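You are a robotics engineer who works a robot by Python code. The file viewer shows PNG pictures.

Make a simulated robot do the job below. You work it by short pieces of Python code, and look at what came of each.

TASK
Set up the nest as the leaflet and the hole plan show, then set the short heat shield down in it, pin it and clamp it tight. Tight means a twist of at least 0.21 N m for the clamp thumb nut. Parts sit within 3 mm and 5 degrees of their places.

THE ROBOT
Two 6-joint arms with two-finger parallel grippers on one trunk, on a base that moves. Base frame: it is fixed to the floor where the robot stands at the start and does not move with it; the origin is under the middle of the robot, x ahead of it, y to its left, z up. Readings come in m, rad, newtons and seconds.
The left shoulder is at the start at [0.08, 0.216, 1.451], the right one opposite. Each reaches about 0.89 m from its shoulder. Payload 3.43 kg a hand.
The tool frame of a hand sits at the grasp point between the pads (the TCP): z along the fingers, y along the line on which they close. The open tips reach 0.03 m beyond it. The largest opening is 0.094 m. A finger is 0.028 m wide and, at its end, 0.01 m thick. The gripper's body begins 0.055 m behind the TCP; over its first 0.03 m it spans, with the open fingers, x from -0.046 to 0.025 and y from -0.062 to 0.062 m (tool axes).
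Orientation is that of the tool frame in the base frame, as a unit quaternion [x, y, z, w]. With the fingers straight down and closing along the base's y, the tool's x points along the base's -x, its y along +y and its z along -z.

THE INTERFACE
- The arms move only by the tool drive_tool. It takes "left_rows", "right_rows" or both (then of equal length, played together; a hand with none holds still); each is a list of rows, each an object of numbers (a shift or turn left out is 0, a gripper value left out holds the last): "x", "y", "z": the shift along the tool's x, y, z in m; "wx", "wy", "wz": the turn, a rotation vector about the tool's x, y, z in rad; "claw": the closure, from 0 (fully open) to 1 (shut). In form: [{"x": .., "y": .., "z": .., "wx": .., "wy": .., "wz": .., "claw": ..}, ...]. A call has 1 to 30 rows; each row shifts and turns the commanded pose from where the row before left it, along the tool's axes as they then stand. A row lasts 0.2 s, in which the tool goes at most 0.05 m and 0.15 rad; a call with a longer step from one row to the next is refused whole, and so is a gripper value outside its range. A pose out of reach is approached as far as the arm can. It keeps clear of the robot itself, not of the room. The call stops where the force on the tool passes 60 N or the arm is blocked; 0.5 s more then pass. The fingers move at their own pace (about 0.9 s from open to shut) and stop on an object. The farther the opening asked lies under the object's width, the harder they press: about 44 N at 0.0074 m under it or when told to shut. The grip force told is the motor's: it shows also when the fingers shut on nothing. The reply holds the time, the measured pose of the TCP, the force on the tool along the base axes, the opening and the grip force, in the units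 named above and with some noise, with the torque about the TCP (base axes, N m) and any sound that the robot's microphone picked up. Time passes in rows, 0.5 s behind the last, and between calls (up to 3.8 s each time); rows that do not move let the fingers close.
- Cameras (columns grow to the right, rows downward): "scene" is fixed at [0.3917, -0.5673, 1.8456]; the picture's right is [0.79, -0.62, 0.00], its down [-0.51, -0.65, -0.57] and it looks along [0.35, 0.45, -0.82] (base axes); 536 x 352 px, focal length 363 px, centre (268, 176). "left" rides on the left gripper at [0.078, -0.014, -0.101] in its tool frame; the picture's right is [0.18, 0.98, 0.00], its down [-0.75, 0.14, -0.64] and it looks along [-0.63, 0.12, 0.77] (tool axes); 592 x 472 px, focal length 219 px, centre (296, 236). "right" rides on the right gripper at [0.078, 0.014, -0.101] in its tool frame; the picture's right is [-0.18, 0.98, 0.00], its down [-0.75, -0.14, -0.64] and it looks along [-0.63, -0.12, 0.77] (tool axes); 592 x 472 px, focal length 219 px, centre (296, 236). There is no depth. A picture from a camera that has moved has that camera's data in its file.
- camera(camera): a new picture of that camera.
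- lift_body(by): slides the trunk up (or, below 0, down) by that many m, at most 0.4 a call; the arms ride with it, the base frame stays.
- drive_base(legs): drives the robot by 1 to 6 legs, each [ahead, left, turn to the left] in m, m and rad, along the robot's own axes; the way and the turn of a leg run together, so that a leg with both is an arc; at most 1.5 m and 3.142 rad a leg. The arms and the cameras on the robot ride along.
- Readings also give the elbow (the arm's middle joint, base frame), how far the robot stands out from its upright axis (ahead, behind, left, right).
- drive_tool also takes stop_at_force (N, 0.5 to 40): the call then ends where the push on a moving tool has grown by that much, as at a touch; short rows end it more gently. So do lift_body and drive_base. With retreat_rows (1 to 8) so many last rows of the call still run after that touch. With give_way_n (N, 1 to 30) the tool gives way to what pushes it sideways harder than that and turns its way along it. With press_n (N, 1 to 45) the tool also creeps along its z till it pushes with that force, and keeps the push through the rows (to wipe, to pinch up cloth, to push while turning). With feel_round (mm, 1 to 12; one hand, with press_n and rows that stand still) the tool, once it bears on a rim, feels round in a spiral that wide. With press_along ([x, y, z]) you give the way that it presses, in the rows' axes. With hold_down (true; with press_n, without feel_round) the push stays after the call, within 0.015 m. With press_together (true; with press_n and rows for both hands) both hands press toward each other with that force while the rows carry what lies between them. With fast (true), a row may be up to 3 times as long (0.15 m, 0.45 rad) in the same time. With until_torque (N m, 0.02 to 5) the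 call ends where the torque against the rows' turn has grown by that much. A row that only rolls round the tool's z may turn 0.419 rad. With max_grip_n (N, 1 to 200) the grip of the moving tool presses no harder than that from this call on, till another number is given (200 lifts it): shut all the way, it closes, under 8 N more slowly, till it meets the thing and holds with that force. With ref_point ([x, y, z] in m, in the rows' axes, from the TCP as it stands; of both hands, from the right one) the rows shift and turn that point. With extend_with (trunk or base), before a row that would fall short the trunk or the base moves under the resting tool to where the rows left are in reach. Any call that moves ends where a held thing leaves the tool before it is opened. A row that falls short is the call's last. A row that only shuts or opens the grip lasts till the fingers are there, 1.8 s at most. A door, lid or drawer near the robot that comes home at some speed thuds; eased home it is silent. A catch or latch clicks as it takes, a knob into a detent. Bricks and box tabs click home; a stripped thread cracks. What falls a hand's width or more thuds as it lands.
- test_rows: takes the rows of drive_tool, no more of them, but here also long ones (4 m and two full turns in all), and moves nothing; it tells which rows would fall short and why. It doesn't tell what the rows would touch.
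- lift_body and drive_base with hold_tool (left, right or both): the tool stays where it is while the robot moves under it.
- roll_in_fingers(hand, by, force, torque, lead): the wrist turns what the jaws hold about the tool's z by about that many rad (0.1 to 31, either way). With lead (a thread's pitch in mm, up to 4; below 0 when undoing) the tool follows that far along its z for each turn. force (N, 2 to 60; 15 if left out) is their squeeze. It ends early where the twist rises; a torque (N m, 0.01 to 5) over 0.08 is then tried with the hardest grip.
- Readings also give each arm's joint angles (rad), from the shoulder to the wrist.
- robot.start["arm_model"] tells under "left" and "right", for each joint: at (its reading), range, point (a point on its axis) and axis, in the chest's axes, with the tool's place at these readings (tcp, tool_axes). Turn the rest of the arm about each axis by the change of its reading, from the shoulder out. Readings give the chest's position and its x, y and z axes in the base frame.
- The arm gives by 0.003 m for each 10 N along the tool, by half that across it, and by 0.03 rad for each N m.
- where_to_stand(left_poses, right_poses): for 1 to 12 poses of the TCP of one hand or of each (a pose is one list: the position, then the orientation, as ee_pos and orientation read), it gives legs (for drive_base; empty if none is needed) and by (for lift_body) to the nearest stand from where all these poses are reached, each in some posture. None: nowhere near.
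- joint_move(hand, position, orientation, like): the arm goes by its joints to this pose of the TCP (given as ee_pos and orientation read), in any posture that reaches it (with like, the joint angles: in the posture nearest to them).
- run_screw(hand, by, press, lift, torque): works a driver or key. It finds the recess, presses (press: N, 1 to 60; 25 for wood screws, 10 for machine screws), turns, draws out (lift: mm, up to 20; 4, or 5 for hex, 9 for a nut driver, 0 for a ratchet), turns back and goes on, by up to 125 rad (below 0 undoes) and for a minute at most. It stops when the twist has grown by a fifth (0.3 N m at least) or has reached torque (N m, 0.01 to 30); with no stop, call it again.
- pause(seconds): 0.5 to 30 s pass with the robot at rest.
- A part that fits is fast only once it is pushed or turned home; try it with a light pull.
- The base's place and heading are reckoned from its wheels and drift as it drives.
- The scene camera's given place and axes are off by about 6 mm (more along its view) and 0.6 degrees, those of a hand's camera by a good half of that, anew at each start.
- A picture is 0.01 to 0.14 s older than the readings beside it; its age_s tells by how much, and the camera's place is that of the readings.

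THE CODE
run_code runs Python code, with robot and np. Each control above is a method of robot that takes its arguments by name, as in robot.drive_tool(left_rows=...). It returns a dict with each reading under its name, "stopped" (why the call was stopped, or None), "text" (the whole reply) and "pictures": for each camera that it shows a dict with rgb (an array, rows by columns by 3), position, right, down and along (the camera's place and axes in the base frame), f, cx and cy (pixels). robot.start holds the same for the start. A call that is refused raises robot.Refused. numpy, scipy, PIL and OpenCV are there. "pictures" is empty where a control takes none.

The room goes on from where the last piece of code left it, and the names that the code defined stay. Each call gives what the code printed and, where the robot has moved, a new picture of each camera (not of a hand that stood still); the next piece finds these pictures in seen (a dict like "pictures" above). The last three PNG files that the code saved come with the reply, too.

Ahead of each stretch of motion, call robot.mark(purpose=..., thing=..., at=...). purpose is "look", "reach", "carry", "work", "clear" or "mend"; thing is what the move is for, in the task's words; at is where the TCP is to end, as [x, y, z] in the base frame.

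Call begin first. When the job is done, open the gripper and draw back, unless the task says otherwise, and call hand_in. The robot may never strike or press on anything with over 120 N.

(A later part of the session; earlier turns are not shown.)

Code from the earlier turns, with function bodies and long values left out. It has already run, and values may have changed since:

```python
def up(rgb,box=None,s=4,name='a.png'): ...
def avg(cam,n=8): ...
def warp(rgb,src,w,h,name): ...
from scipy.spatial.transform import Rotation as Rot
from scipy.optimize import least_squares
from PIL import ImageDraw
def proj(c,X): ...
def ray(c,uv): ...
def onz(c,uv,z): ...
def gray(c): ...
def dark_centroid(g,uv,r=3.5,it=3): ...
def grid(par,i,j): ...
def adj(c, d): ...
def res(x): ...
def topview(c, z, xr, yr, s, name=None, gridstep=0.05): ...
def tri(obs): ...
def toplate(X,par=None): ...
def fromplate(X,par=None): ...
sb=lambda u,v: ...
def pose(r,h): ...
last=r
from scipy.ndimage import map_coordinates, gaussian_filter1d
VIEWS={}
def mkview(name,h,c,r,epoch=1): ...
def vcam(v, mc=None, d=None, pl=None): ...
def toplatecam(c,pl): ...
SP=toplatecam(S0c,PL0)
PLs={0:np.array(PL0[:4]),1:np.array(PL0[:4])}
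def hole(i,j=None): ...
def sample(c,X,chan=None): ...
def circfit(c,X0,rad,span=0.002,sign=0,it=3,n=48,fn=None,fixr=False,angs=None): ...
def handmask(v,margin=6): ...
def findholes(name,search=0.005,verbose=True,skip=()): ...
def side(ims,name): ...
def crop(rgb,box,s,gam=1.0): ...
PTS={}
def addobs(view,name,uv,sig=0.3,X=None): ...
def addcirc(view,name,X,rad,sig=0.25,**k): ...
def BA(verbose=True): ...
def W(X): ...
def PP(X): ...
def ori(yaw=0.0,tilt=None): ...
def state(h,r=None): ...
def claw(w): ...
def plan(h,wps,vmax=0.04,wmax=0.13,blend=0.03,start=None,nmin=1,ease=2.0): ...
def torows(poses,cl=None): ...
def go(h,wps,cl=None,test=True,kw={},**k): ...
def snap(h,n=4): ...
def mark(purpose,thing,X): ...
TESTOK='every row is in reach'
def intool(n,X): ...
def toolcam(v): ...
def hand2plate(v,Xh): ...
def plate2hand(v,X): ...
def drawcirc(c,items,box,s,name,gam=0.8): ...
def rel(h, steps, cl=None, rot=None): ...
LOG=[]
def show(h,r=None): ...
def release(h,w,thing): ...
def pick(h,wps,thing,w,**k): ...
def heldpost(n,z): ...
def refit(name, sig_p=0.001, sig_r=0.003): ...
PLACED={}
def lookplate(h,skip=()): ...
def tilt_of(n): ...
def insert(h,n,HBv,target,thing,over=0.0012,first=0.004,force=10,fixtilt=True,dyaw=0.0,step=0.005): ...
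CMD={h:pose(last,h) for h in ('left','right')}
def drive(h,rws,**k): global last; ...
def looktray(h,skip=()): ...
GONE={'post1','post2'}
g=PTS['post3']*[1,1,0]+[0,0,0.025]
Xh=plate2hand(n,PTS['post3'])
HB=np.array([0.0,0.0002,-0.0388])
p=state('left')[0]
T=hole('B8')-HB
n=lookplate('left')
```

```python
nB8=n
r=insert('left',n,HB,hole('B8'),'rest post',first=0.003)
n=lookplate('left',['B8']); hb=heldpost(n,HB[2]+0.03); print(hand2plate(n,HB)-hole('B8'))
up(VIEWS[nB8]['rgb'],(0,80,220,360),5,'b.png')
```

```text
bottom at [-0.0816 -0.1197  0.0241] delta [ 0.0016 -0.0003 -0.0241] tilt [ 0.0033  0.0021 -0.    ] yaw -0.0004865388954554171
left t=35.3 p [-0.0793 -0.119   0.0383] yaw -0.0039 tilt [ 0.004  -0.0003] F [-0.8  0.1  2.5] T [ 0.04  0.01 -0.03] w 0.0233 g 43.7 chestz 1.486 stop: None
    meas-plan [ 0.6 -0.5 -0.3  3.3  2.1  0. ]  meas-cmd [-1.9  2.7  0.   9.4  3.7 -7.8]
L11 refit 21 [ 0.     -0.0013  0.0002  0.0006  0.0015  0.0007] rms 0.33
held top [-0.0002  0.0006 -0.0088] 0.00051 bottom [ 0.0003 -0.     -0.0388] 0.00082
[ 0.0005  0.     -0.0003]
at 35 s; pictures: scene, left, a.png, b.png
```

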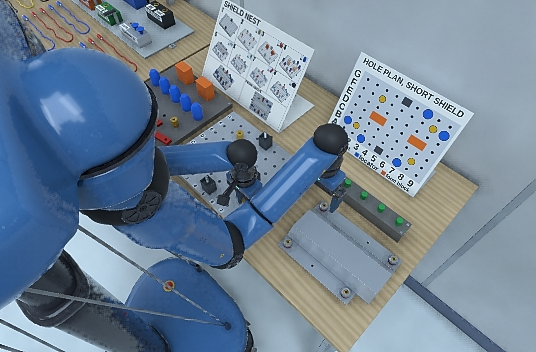

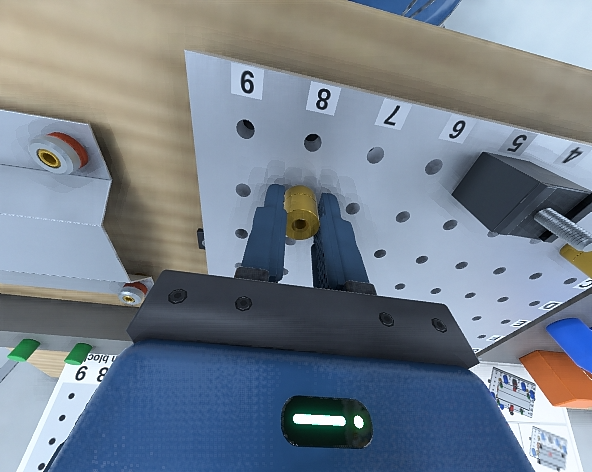

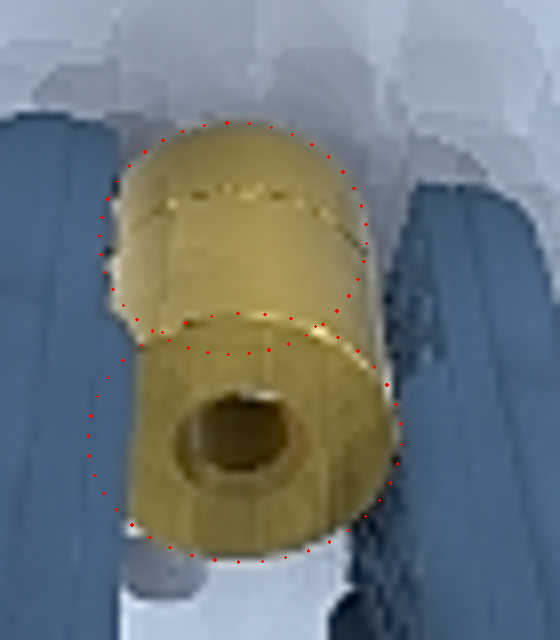

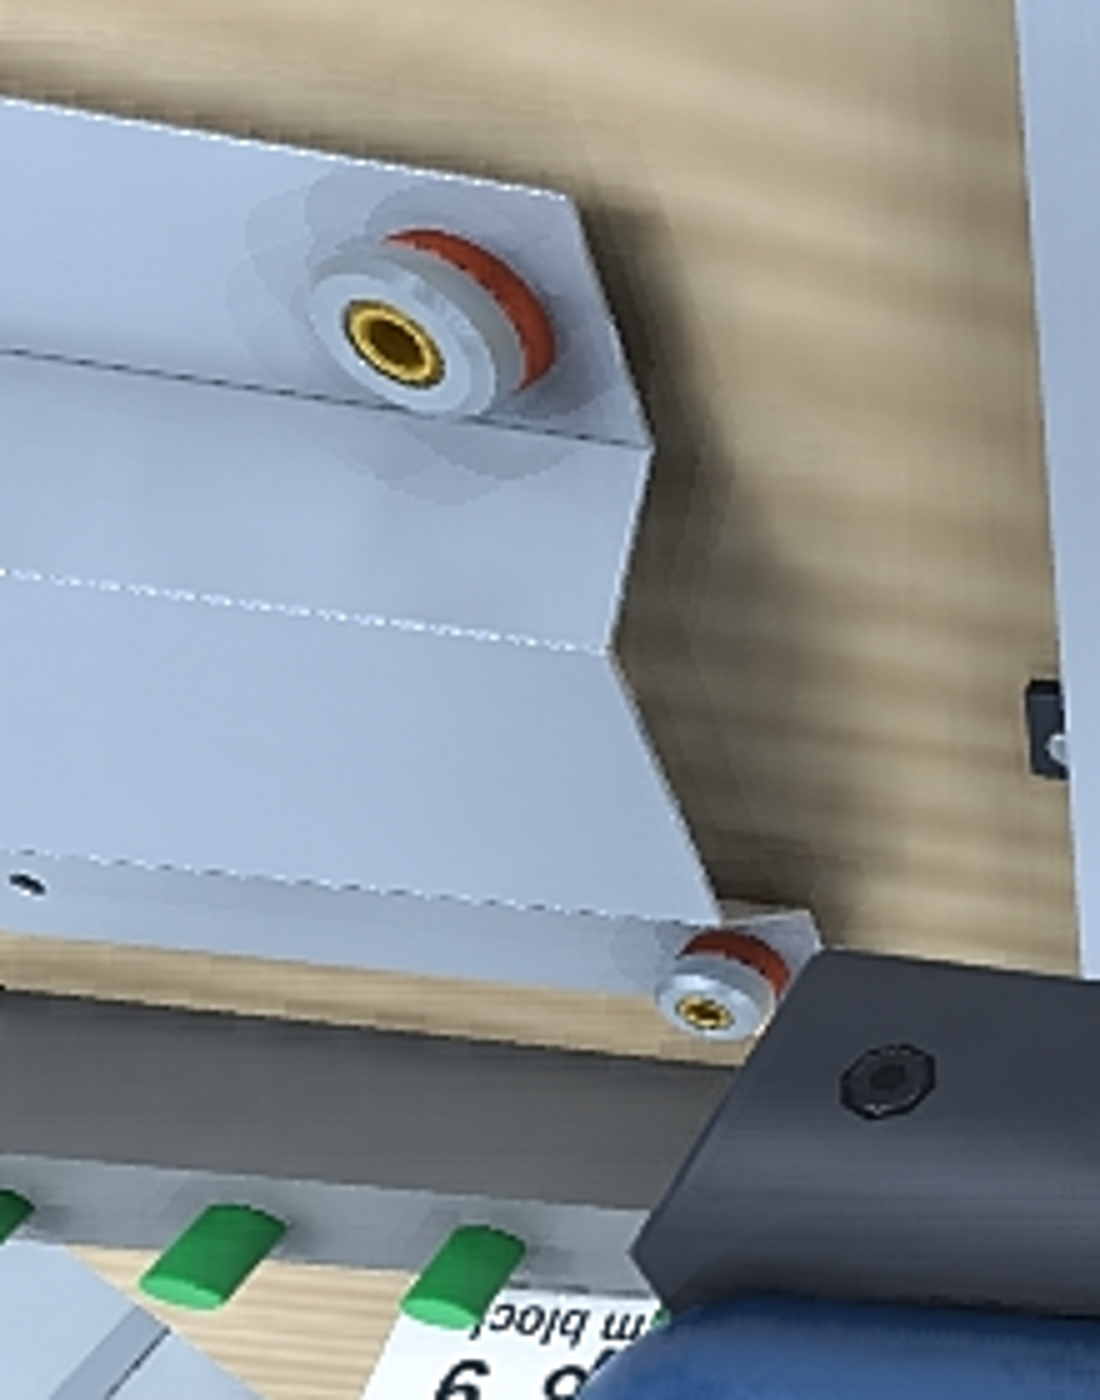

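```python
PLACED['B8']='post'
A=lambda u,v:(vcam('L10'),np.array([u/5,80+v/5])); B=lambda u,v:(vcam('R1'),np.array([u/4.5,v/4.5])); C=lambda u,v:(SP,np.array([270+u/9,170+v/9]))
SH={}
for nm,ob in [('nf_out',[A(570,196),C(72,665)]),('n_base',[A(652,446),B(1297,86),C(158,585)]),('n_crown',[A(611,652),B(1328,268),C(207,500)]),('f_crown',[A(720,925),B(1393,676),C(358,357)]),('f_base',[A(808,912),B(1405,738)]),('ff_out',[B(1428,872),C(470,270)]),
  ('g_nl',[A(394,342),C(161,647)]),('g_fl',[A(706,1013),B(1345,852),C(487,318)]),('g_nr',[B(62,270),C(686,1097)]),('g_fr',[B(515,1012),C(1116,801)]),
  ('rn_base',[B(8,464),C(890,1208)]),('rn_crown',[B(6,623),C(965,1120)]),('rf_crown',[B(298,907),C(1095,932)]),('hole_n',[B(667,106),C(379,862)]),('hole_f',[B(798,930),C(880,653),A(27,884)]),
  ('pin1',[B(1372,1205),A(443,1311),C(704,103)]),('pin2',[B(1171,1230),A(182,1293),C(851,212)]),('rack_bl',[B(1443,989),C(560,200)]),('rack_tl',[B(1461,1083),C(575,135)])]:
    X,e=tri(ob); SH[nm]=X; print(nm,X,round(e,2))
up(VIEWS['L11']['rgb'],(10,110,130,200),12,'a.png')
up(VIEWS['R1']['rgb'],(0,30,70,100),14,'b.png')
```

```text
nf_out [-0.0975 -0.2645 -0.0206] 0.58
n_base [-0.0578 -0.2643 -0.0211] 0.44
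n_crown [-0.0326 -0.2635  0.0052] 0.4
f_crown [ 0.0379 -0.2628  0.0049] 0.13
f_base [ 0.0628 -0.2618 -0.0216] 0.13
ff_out [ 0.1013 -0.2606 -0.0198] 0.13
g_nl [-0.0777 -0.2846 -0.0035] 0.11
g_fl [ 0.0824 -0.2809 -0.0034] 0.13
g_nr [-0.0734 -0.4844 -0.0024] 0.01
g_fr [ 0.0868 -0.5212 -0.002 ] 0.03
rn_base [-0.0516 -0.5437 -0.0195] 0.1
rn_crown [-0.0265 -0.5443  0.0058] 0.07
rf_crown [ 0.0423 -0.5394  0.0082] 0.33
hole_n [-0.0756 -0.3747 -0.0199] 0.24
hole_f [ 0.0859 -0.4413 -0.0201] 0.21
pin1 [ 0.1295 -0.3004  0.0629] 15.02
pin2 [ 0.1308 -0.3531  0.0618] 17.18
rack_bl [ 0.1523 -0.2607 -0.0339] 0.21
rack_tl [ 0.15   -0.2603  0.0142] 0.61
at 35 s; pictures: a.png, b.png
```

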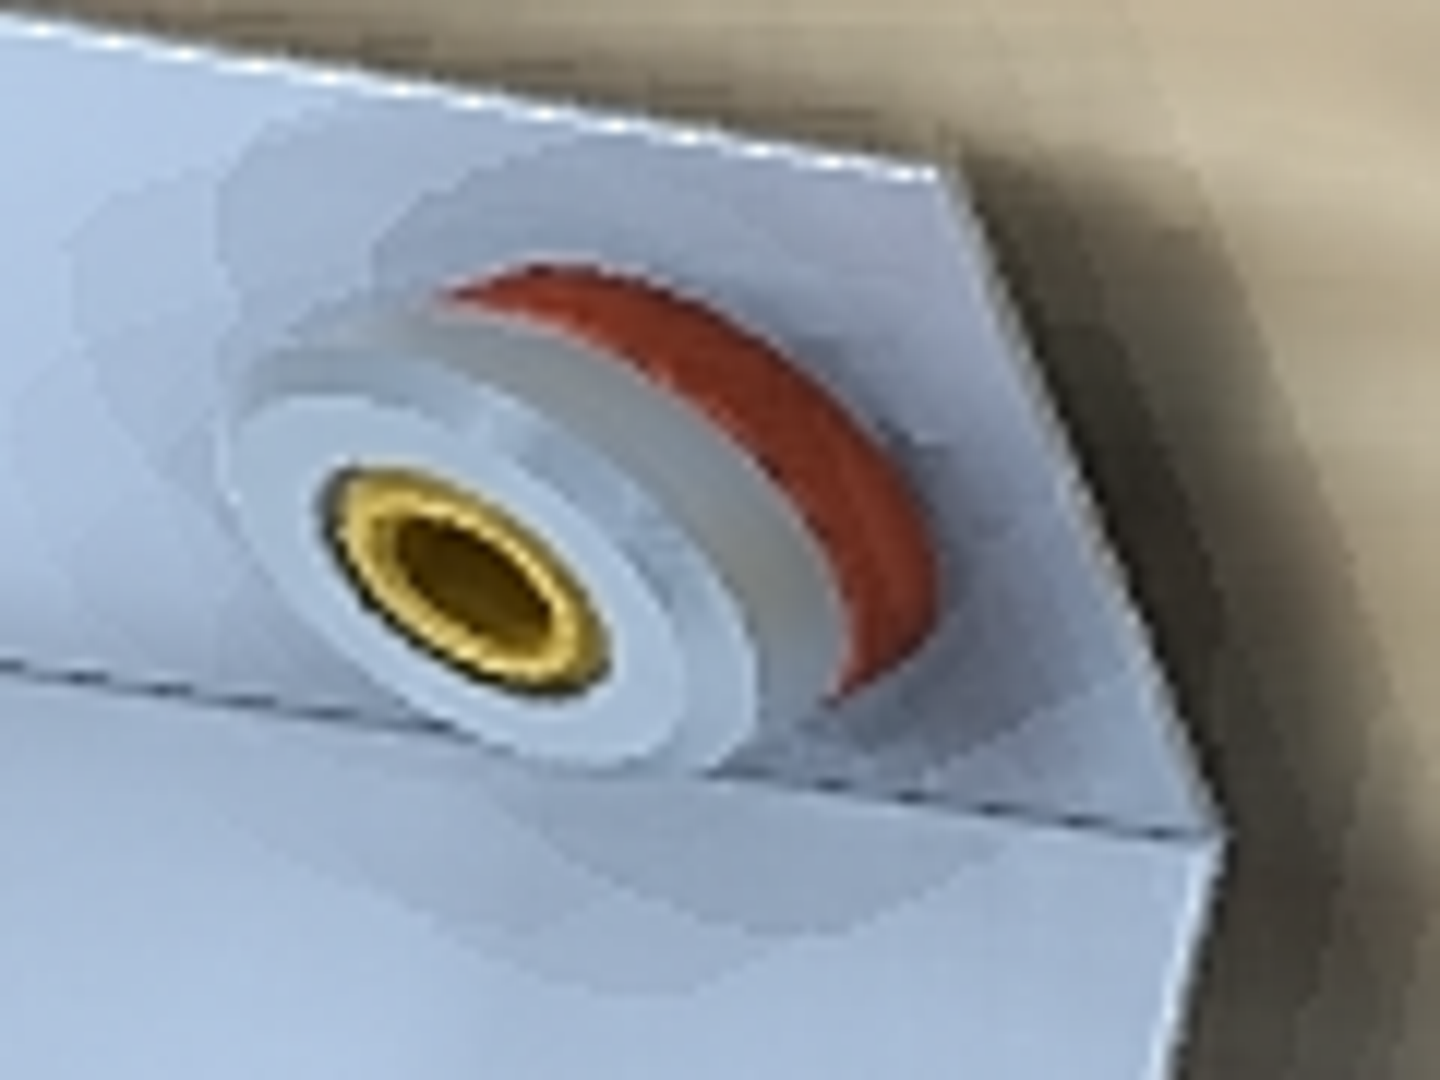

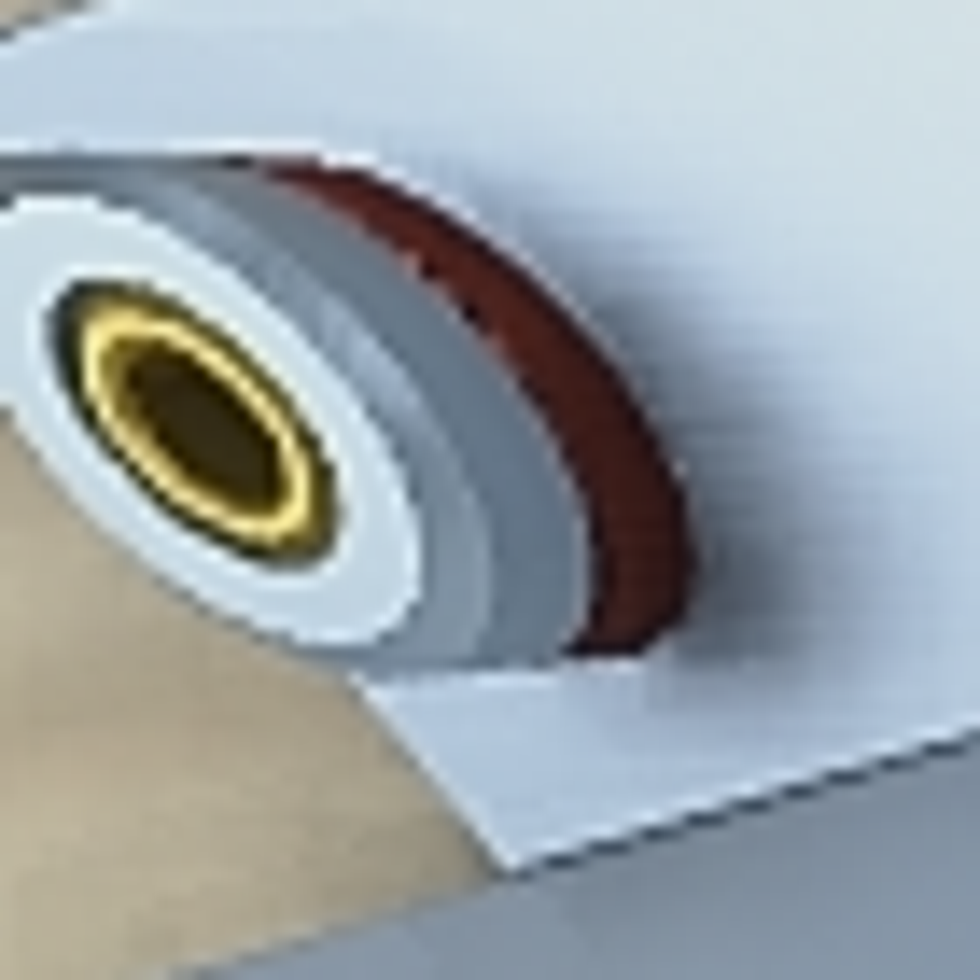

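```python
release('left',0.042,'rest post')
p=state('left')[0]; g=PTS['post4']*[1,1,0]+[0,0,0.025]
pick('left',[(p+[0.004,0,0.05],None,0.025),(g+[0,0,0.055],None,0.03),(g,ori(0))],'rest post',0.042,vmax=0.045)
GONE.add('post4'); n=looktray('left'); Xh=plate2hand(n,PTS['post4']); print(Xh); hb=heldpost(n,Xh[2])
```

```text
left t=36.3 p [-0.0784 -0.1188  0.0373] yaw -0.0019 tilt [-0.0024 -0.0059] F [-1.2 -0.1  0.2] T [ 0.02 -0.01  0.  ] w 0.0423 g 0.0 chestz 1.4859 stop: None
    meas-plan [ 0.9  0.2 -1.  -6.4 -5.6  2. ]  meas-cmd [-1.   2.8 -1.   3.1 -1.9 -5.8]
left t=39.9 p [-0.0309  0.2888  0.0248] yaw -0.0019 tilt [0.0004 0.006 ] F [-0.4  0.5  0.5] T [ 0.    0.01 -0.04] w 0.0423 g 0.1 chestz 1.486 stop: None
    meas-plan [-1.1 -3.6 -0.2  0.4  6.  -1.9]  meas-cmd [ 0.4 -1.   0.2  3.4  4.1 -7.7]
left t=40.6 p [-0.0306  0.2922  0.0252] yaw -0.0019 tilt [0.0004 0.006 ] F [-0.3  2.2 -0.3] T [0.06 0.   0.  ] w 0.0232 g 44.3 chestz 1.4861 stop: None
    meas-plan [0.3 3.4 0.4 0.  0.  0. ]  meas-cmd [ 0.7  2.4  0.6  3.4  4.1 -7.7]
L12 refit 14 [ 0.0004 -0.0014  0.     -0.0016  0.0025 -0.0004] rms 0.41
[ 0.0006  0.0017 -0.0077]
held top [ 0.0006  0.0005 -0.0077] 0.00042 bottom [ 0.0014  0.0005 -0.0377] 0.00066
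at 41 s; pictures: scene, left, a.png
```

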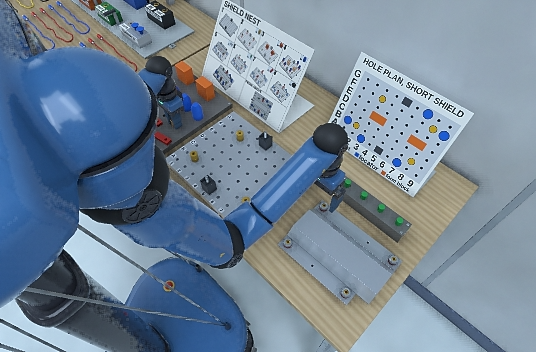

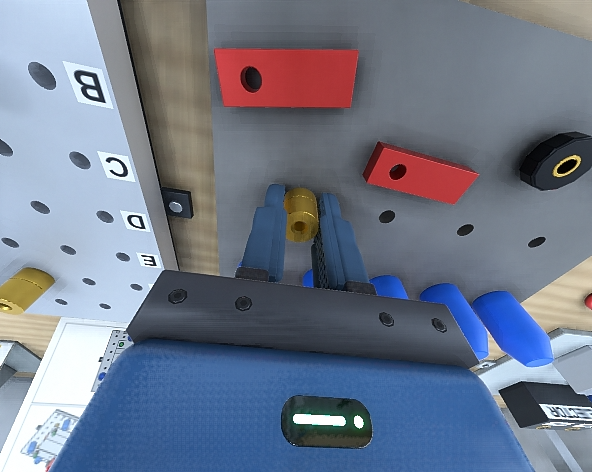

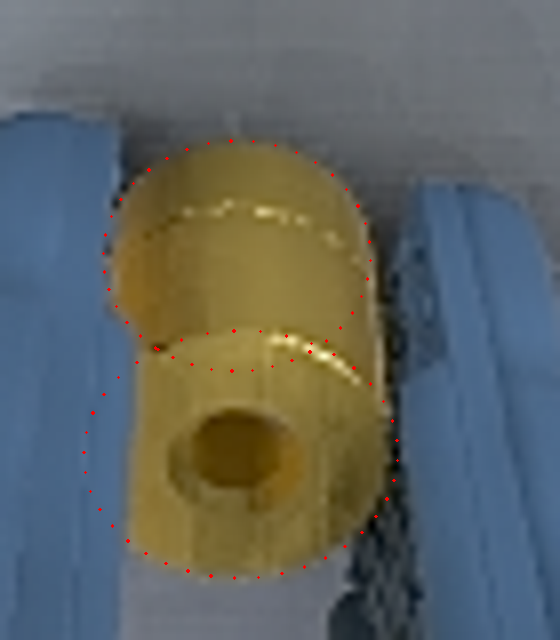

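```python
Zb=Rot.from_euler('z',PLs[1][3])
p,Rr=CMD['left']; CMD['left']=(p+Zb.apply([0.0005,0.001,0.0003]),Rot.from_rotvec(Zb.apply([0.0035,0.002,-0.0065]))*Rr)
def integ(b,rws):
    p,Rr=b
    for w in rws:
        p=p+Rr.apply([w.get(a,0) for a in 'xyz']); Rr=Rr*Rot.from_rotvec([w.get(a,0) for a in('wx','wy','wz')])
    return p,Rr
def after(h,rws,r,gain=0.15):
    q,Q=pose(r,h); p,Rr=integ(CMD[h],rws); Z=Rot.from_euler('z',-PLs[1][3])
    e=np.r_[q-p,(Q*Rr.inv()).as_rotvec()]; show(h,r); print('    meas-cmd',np.round(1000*np.r_[Z.apply(e[:3]),Z.apply(e[3:])],1))
    if r['stopped'] or np.linalg.norm(e[:3])>0.008: gp=1.0
    else: gp=gain if np.linalg.norm(r[h+'_contact_force'])<3 else 0
    gr=1.0 if np.linalg.norm(e[3:])>0.03 else (gain if gp else 0)
    CMD[h]=(p+gp*e[:3],Rot.from_rotvec(gr*e[3:])*Rr)
def drive(h,rws,**k):
    global last
    r=robot.drive_tool(**{h+'_rows':rws},**k); last=r; after(h,rws,r); return r
def drive2(lr,rr,**k):
    global last
    n=max(len(lr),len(rr)); lr=lr+[{'x':0.0}]*(n-len(lr)); rr=rr+[{'x':0.0}]*(n-len(rr))
    t=robot.test_rows(left_rows=lr,right_rows=rr)
    if TESTOK not in t['text']: print('TEST:',t['text']); raise RuntimeError('rows fall short')
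    r=robot.drive_tool(left_rows=lr,right_rows=rr,**k); last=r; after('left',lr,r); after('right',rr,r); return r
def rowsfor(h,wps,cl=None,**k): return torows(plan(h,wps,start=CMD[h],**k),cl)
def go(h,wps,cl=None,test=True,kw={},**k):
    rws=rowsfor(h,wps,cl,**k)
    if test:
        t=robot.test_rows(**{h+'_rows':rws})
        if TESTOK not in t['text']: print('TEST:',t['text']); raise RuntimeError('rows fall short')
    return drive(h,rws,**kw)
HB=np.array([0.001,0.0003,-0.0377])
mark('carry','rest post',hole('F8')-HB)
p=state('left')[0]; T=hole('F8')-HB
lr=rowsfor('left',[(p+[0,0,0.07],None,0.04),(T+[-0.015,0,0.06],None,0.03),(T+[0,0,0.024],ori(0))],vmax=0.045)
rr=rowsfor('right',[([SH['g_nr'][0],SH['g_nr'][1],0.085],ori(np.radians(-24)))],cl=claw(0.045),nmin=11)
drive2(lr,rr)
n=lookplate('left'); hb=heldpost(n,HB[2]+0.03); print(hand2plate(n,HB)-hole('F8'))
nR=snap('right')
```

```text
left t=44.3 p [ 0.0788 -0.1193  0.0605] yaw 0.0001 tilt [0.0001 0.002 ] F [ 0.4 -0.  -2.4] T [0.01 0.03 0.04] w 0.0231 g 44.0 chestz 1.4868 stop: None
    meas-cmd [-0.2  1.  -1.2  0.1  2.   0.1]
right t=44.3 p [-0.0738 -0.4843  0.0862] yaw -0.4129 tilt [0.0025 0.0014] F [-0.6  0.4  1. ] T [-0.05  0.04 -0.02] w 0.0449 g 0.0 chestz 1.4868 stop: None
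    meas-cmd [-0.4  0.1  1.2  2.5  1.4  6. ]
L13 refit 23 [ 0.0002 -0.0008  0.0003  0.0002  0.0012 -0.0006] rms 0.23
held top [ 0.0008  0.0004 -0.0077] 0.00051 bottom [ 0.0014 -0.0001 -0.0377] 0.0007
[-0.0003  0.0002  0.0231]
at 44 s; pictures: scene, right, left, a.png
```

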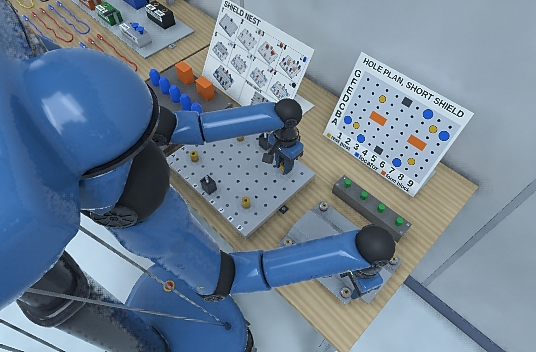

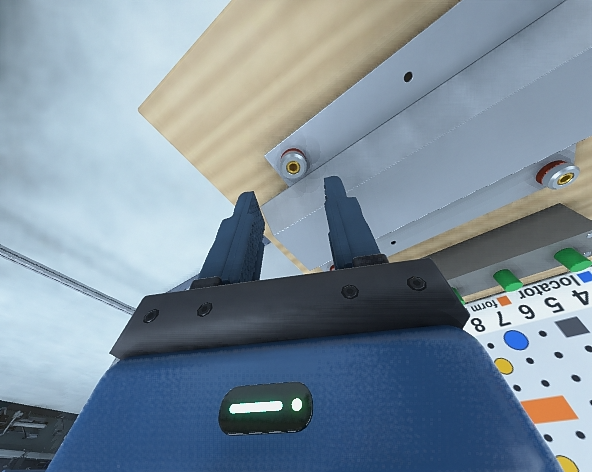

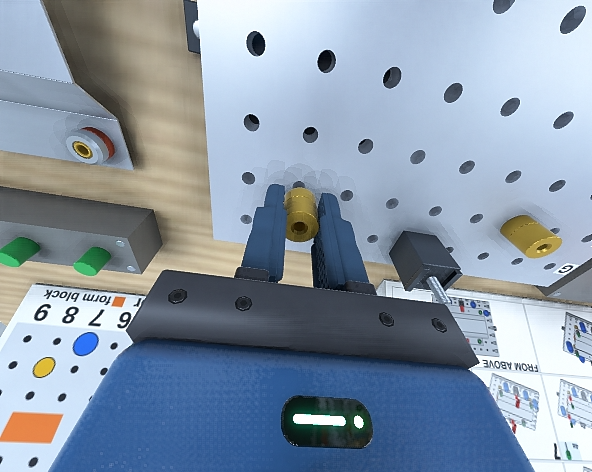

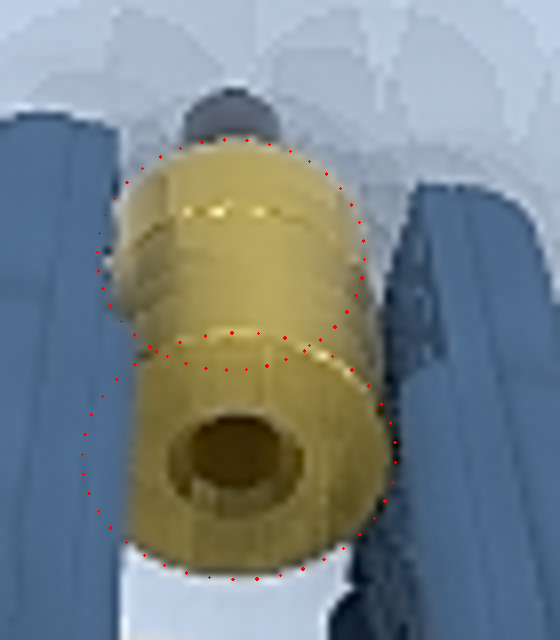

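```python
nF8=n
r=insert('left',n,HB,hole('F8'),'rest post',first=0.003,fixtilt=False,over=0.0015)
n=lookplate('left',['F8']); print(hand2plate(n,HB)-hole('F8')); PLACED['F8']='post'
def boxpts(cx,cy,yaw,sx,sy,z0,z1):
    Rz=Rot.from_euler('z',yaw)
    return np.array([Rz.apply([a*sx/2,b*sy/2,0])+[cx,cy,z] for z in(z0,z1) for a,b in[(-1,-1),(-1,1),(1,1),(1,-1)]])
EDG=[(0,1),(1,2),(2,3),(3,0),(4,5),(5,6),(6,7),(7,4),(0,4),(1,5),(2,6),(3,7)]
def drawbox(c,boxes,box,s,gam=0.8):
    im=crop(c['rgb'],box,s,gam); d=ImageDraw.Draw(im)
    for Pb in boxes:
        for a,b in EDG:
            for u,v in (proj(c,np.linspace(Pb[a],Pb[b],14))-box[:2])*s: d.ellipse([u-1,v-1,u+1,v+1],fill=(0,255,0))
    return im
BK=[boxpts(0.141,0.3305,0,0.034,0.056,-0.0125,0.0515),boxpts(0.141,0.4515,0,0.034,0.056,-0.0125,0.0515)]
side([drawbox(vcam('L1'),BK,(60,180,280,290),6)],'a.png')
side([drawbox(vcam('L7'),BK,(460,240,592,360),6),drawbox(vcam('L3'),BK,(30,280,160,390),6)],'b.png')
up(VIEWS[nF8]['rgb'],(0,120,180,290),7,'c.png')
```

```text
bottom at [ 0.0797 -0.1198  0.0231] delta [ 0.0003 -0.0002 -0.0231] tilt [-0.0003  0.0053  0.    ] yaw -1.4128076763522474e-05
left t=46.1 p [ 0.08   -0.1195  0.0369] yaw 0.0001 tilt [0.0004 0.006 ] F [-2.6  0.  -1.5] T [0.02 0.13 0.  ] w 0.0231 g 44.5 chestz 1.4867 stop: None
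    meas-cmd [0.7 0.8 0.  0.4 5.7 0.1]
L15 refit 20 [-0.0002 -0.0007  0.0009  0.0008  0.001  -0.0008] rms 0.2
[0.0004 0.0001 0.0001]
at 46 s; pictures: scene, left, a.png, b.png, c.png
```

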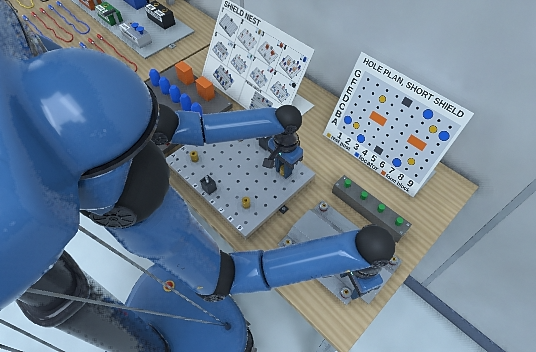

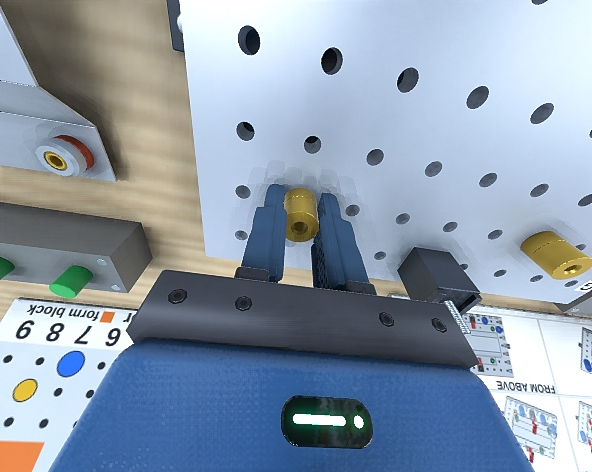

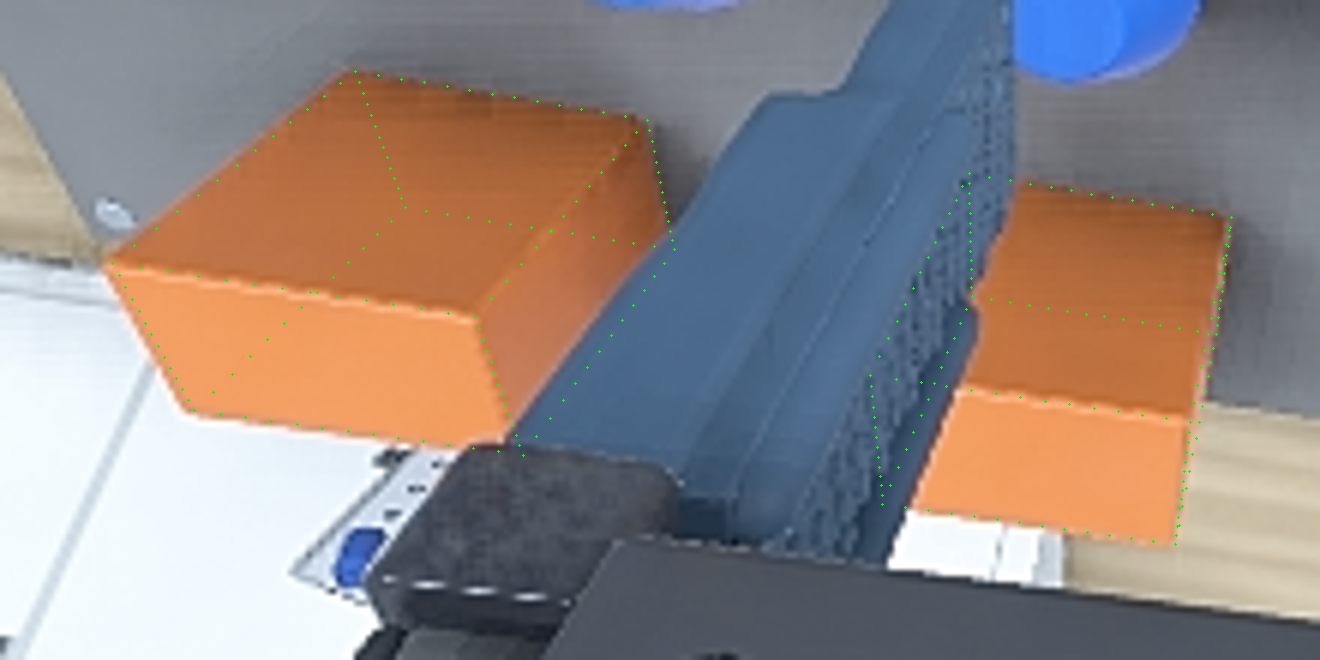

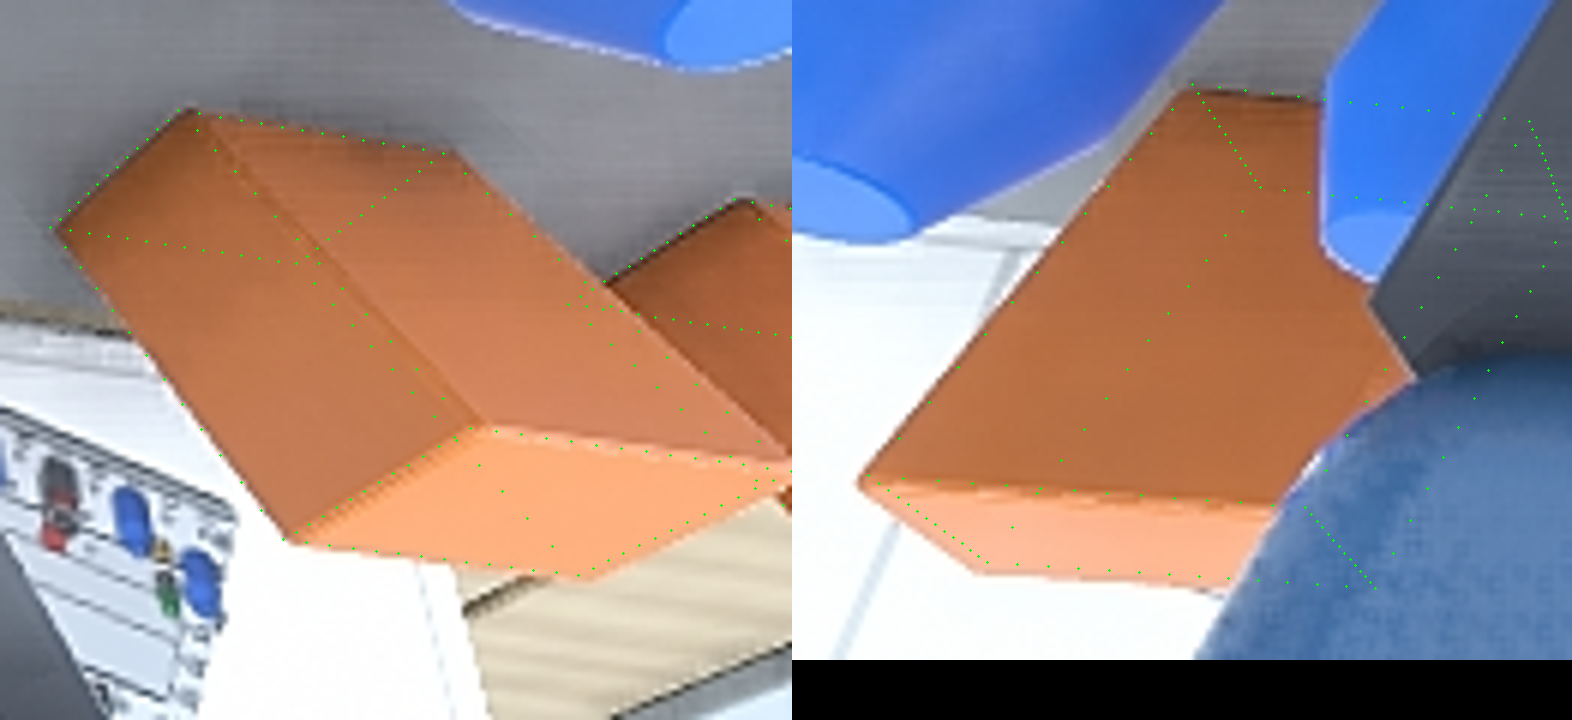

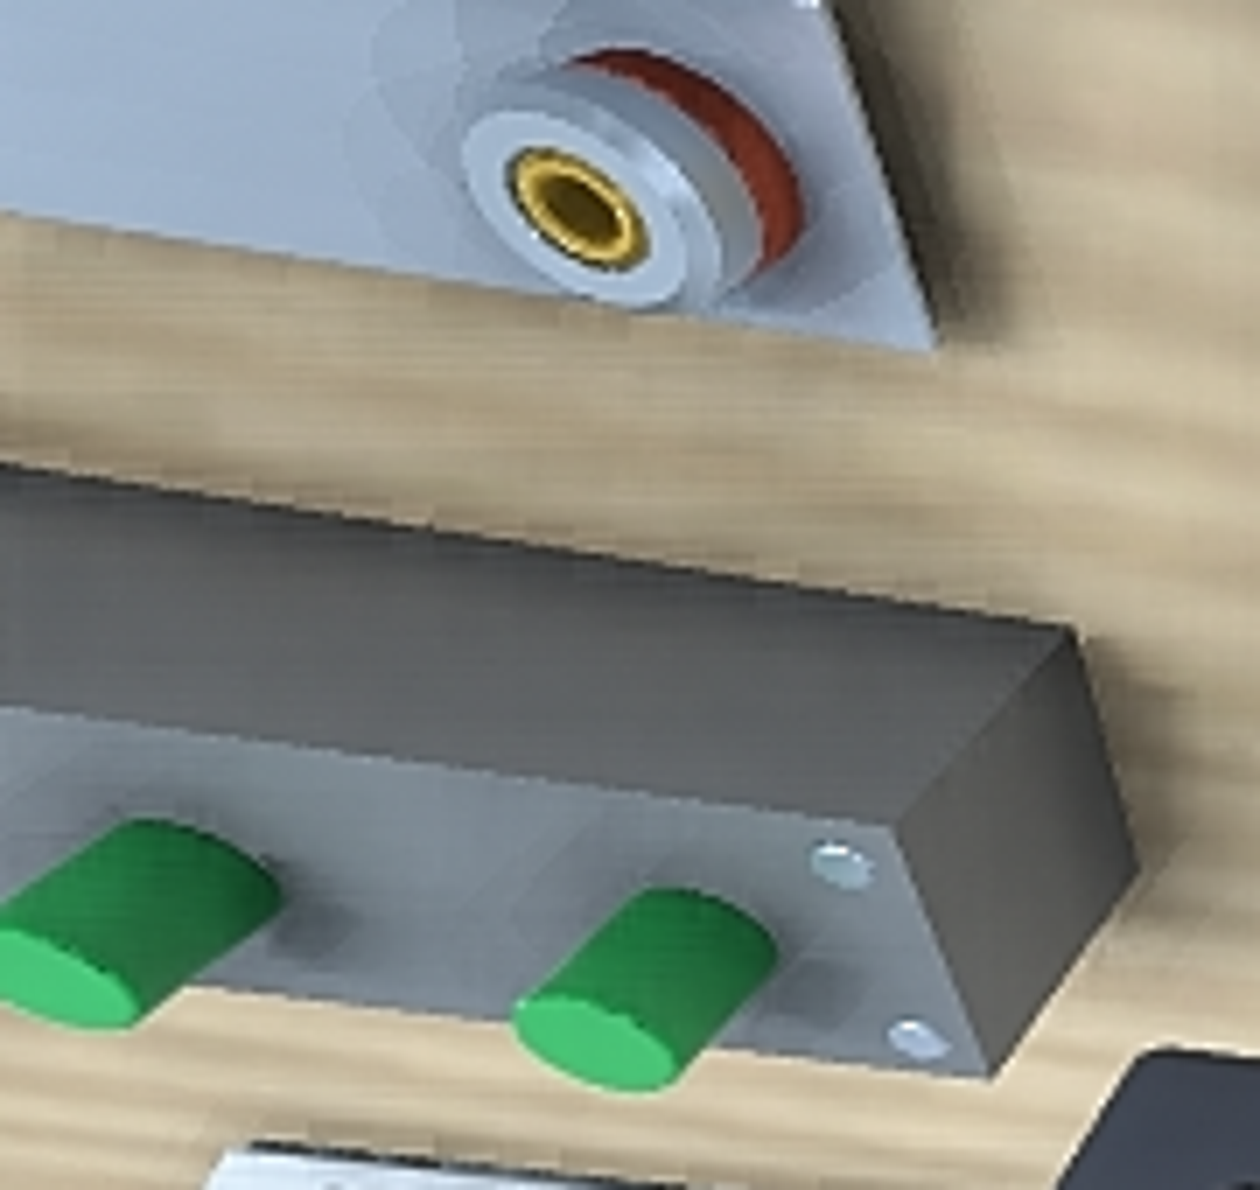

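```python
release('left',0.046,'rest post')
p=state('left')[0]; g=np.array([0.1412,0.3305,0.054])
wps=[(p+[0,0,0.05],None,0.022),([0.066,0.0,0.112],None,0.05),(g+[0,0,0.058],None,0.022),(g,ori(0))]
mark('reach','form block',g)
go('left',wps,cl=lambda k,n:claw(0.046) if k<3 else claw(0.076),vmax=0.045)
drive('left',[{'claw':1.0}])
n=looktray('left')
side([drawbox(vcam(n),BK,(200,130,420,310),6)],'a.png')
```

```text
left t=47.1 p [ 0.0816 -0.119   0.0374] yaw 0.0001 tilt [ 0.004  -0.0002] F [-0.1  0.2 -0.4] T [-0.02 -0.01 -0.04] w 0.0465 g 0.0 chestz 1.4867 stop: None
    meas-cmd [ 2.3  1.3  0.5  4.  -0.5  0.1]
left t=50.9 p [0.1405 0.3304 0.054 ] yaw -0.0019 tilt [0.0001 0.002 ] F [ 0.5 -0.4  0.7] T [-0.01  0.   -0.02] w 0.0763 g 0.0 chestz 1.4868 stop: None
    meas-cmd [-0.7 -0.1 -0.   0.1  2.  -1.9]
left t=52.4 p [0.1406 0.3306 0.0542] yaw -0.0039 tilt [0.0021 0.0019] F [ 0.2 -0.4  0. ] T [ 0.01 -0.02  0.01] w 0.062 g 43.7 chestz 1.4867 stop: None
    meas-cmd [-0.5  0.1  0.2  2.1  1.6 -3.6]
L16 refit 1 [ 0.     -0.0002  0.0002 -0.0003 -0.      0.    ] rms 0.01
at 52 s; pictures: scene, left, a.png
```

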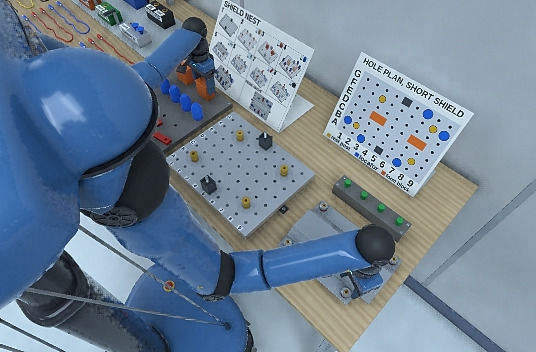

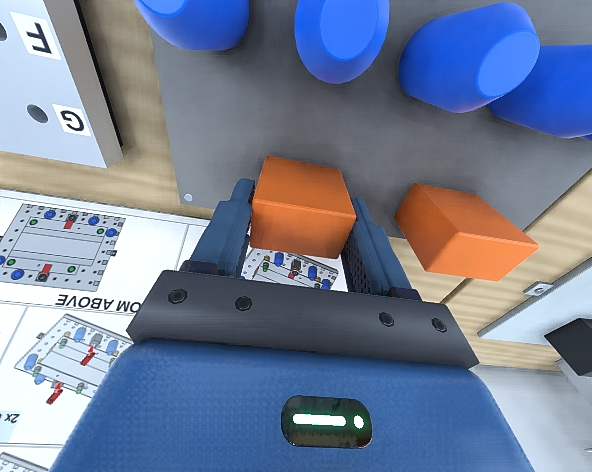

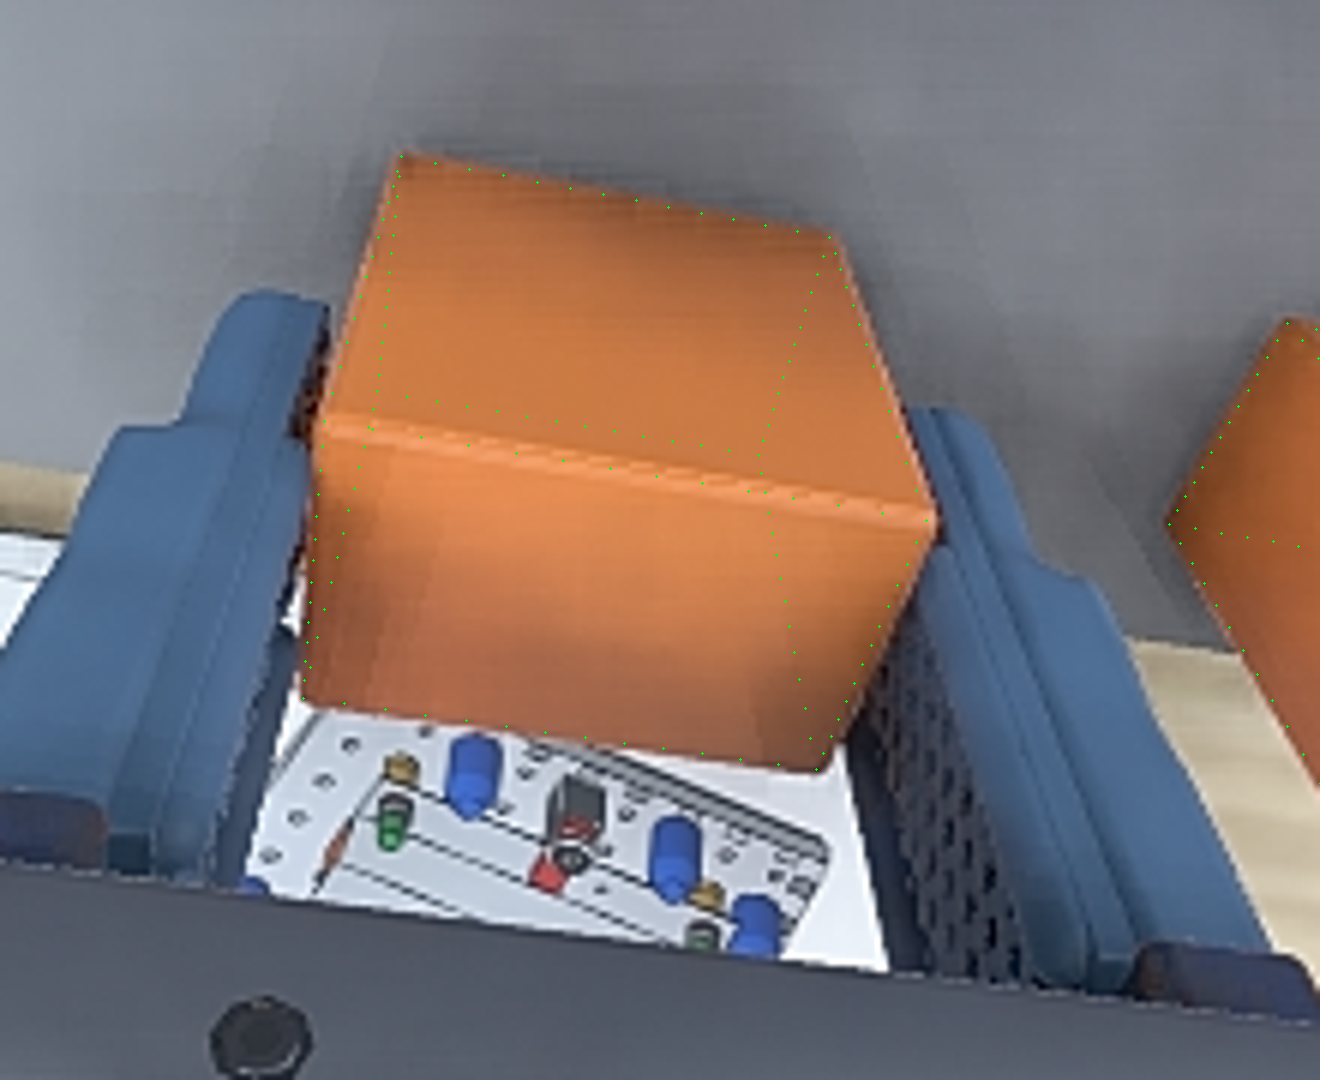

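```python
def edgefit(c,ptsfun,x0,edges,sig,span=3.0,it=3,t0=0.12,t1=0.88,m=12):
    x=np.array(x0,float); sig=np.array(sig,float)
    for k in range(it):
        Pb=ptsfun(x); E=[]
        for a,b in edges:
            ua,ub=proj(c,Pb[a]),proj(c,Pb[b]); t=(ub-ua)/np.linalg.norm(ub-ua); nrm=np.array([-t[1],t[0]])
            for s in np.linspace(t0,t1,m):
                u=ua+(ub-ua)*s; ds=np.linspace(-span,span,25); Q=u+ds[:,None]*nrm-.5
                sm=np.mean([np.stack([map_coordinates(c['rgb'][...,ch],[Q[:,1]+o*t[1],Q[:,0]+o*t[0]],order=1,mode='nearest') for ch in range(3)],-1) for o in(-1,0,1)],0)
                gr=np.linalg.norm(gaussian_filter1d(sm,1.5,axis=0,order=1,mode='nearest'),axis=1); w=np.clip(gr-0.6*gr.max(),0,None)*(np.abs(np.arange(25)-gr.argmax())<=5)
                if gr.max()>1.0: E.append((a,b,u+nrm*(w@ds)/w.sum()))
        def res(x):
            U2=proj(c,ptsfun(x)); o=[]
            for a,b,u in E:
                t=U2[b]-U2[a]; t=t/np.linalg.norm(t); o.append((u-U2[a])@np.array([-t[1],t[0]])/0.4)
            return np.r_[o,(x-np.array(x0))/sig]
        r=least_squares(res,x,loss='soft_l1',x_scale=sig); x=r.x; span=max(1.5,span*0.7)
    return x,float(np.sqrt(np.mean(r.fun[:len(E)]**2))*0.4),len(E)
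def blockpts(x):
    B0=boxpts(0,0,0,0.034,0.0565,0,0.0645); return Rot.from_rotvec(x[3:6]).apply(B0)+x[:3]
def heldblock(n,x0):
    tc=toolcam(n); x,rms,m=edgefit(tc,blockpts,x0,[(0,1),(6,7),(0,4),(1,5)],[.003,.001,.0007,.005,.01,.01])
    print('held block',x,rms,m); drawbox(tc,[blockpts(x)],(220,140,380,280),6).save('a.png'); return x
x0=np.r_[plate2hand(n,[0.1412,0.3305,-0.0125]),0,0,0]; print(x0); xb=heldblock(n,x0); HB=xb[:3]
tg=(hole('D7')+hole('D8'))/2
mark('carry','form block',tg-HB)
p=state('left')[0]; T=tg-HB
go('left',[(p+[0,0,0.068],None,0.035),([0.085,0.15,0.126],None,0.08),(T+[0.0,0,0.055],None,0.026),(T+[0,0,0.024],ori(0))],vmax=0.042)
n=lookplate('left'); xb2=heldblock(n,xb); print(hand2plate(n,xb2[:3])-tg,tilt_of(n))
```

```text
[ 0.0009  0.     -0.0668  0.      0.      0.    ]
held block [-0.001  -0.0002 -0.0644  0.0012 -0.0078  0.0052] 0.26891269161773335 48
left t=56.2 p [ 0.0004 -0.0985  0.0903] yaw -0.0039 tilt [0.0021 0.0019] F [-1.1  0.2 -1.5] T [-0.04 -0.01  0.  ] w 0.062 g 43.6 chestz 1.4868 stop: None
    meas-cmd [-0.6  1.3  1.9  2.1  1.9 -3.9]
L17 refit 30 [ 0.0004 -0.0006 -0.0001  0.      0.0016  0.0009] rms 0.21
held block [-0.0005 -0.0001 -0.0648  0.0004 -0.0104  0.001 ] 0.36368864389262584 48
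[-0.      0.0008  0.0253] (np.float64(-0.0008474620940754388), array([ 0.001 ,  0.0048, -0.    ]))
at 56 s; pictures: scene, left, a.png
```

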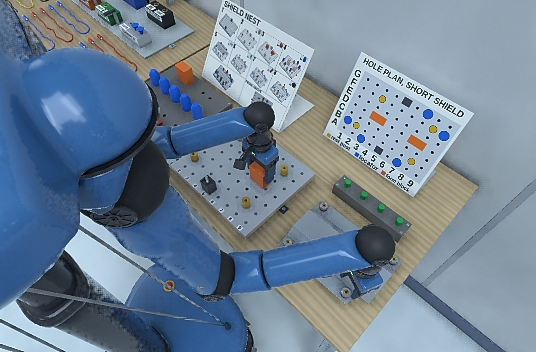

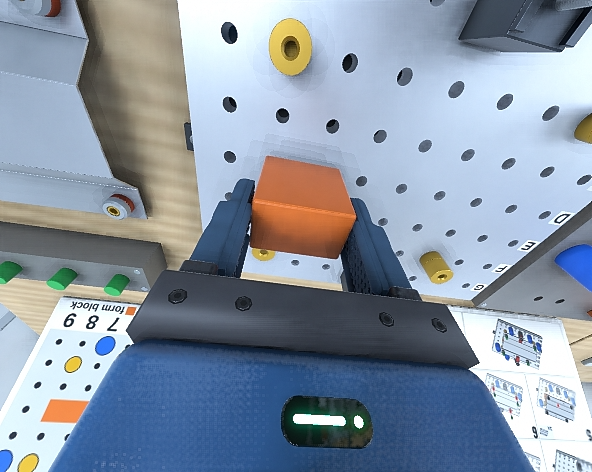

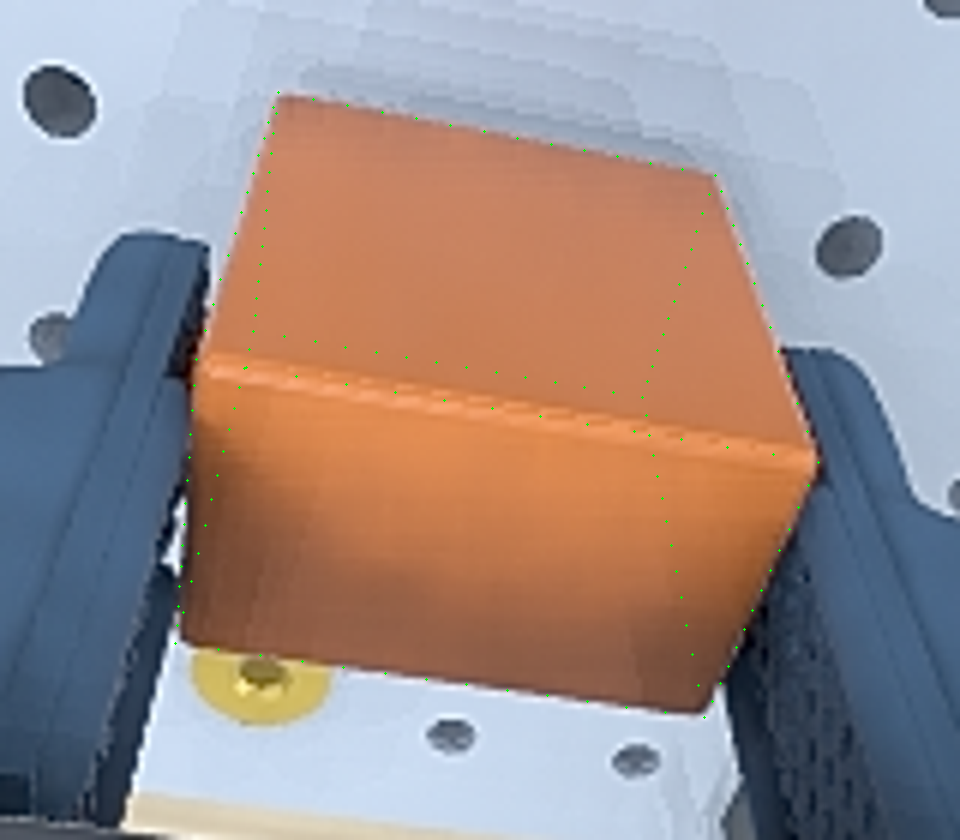

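```python
HB=np.array([0.0002,-0.0001,-0.0667])
r=insert('left',n,HB,tg,'form block',first=0.003,fixtilt=False,over=0.0018)
n=lookplate('left',['D7','D8']); print(hand2plate(n,HB)-tg,tilt_of(n))
drawbox(vcam(n),[boxpts(tg[0],tg[1],0,0.034,0.056,0,0.064)],(220,140,380,280),6).save('a.png')
```

```text
bottom at [ 0.0007 -0.0992  0.0235] delta [-0.0007 -0.0008 -0.0235] tilt [ 0.001   0.0048 -0.    ] yaw -0.0008474620940754388
left t=57.9 p [ 0.0007 -0.0994  0.0662] yaw -0.0019 tilt [0.0021 0.0019] F [-2.1  0.6  2.3] T [0.06 0.05 0.04] w 0.062 g 43.1 chestz 1.4869 stop: None
    meas-cmd [ 0.4  1.1  2.8  1.8  1.6 -1.3]
L18 refit 28 [-0.0001 -0.0009  0.0002  0.0007  0.0015  0.0007] rms 0.28
[ 0.0005 -0.0003 -0.0003] (np.float64(-0.00021921585763566377), array([ 0.0016,  0.0041, -0.    ]))
at 58 s; pictures: scene, left, a.png
```

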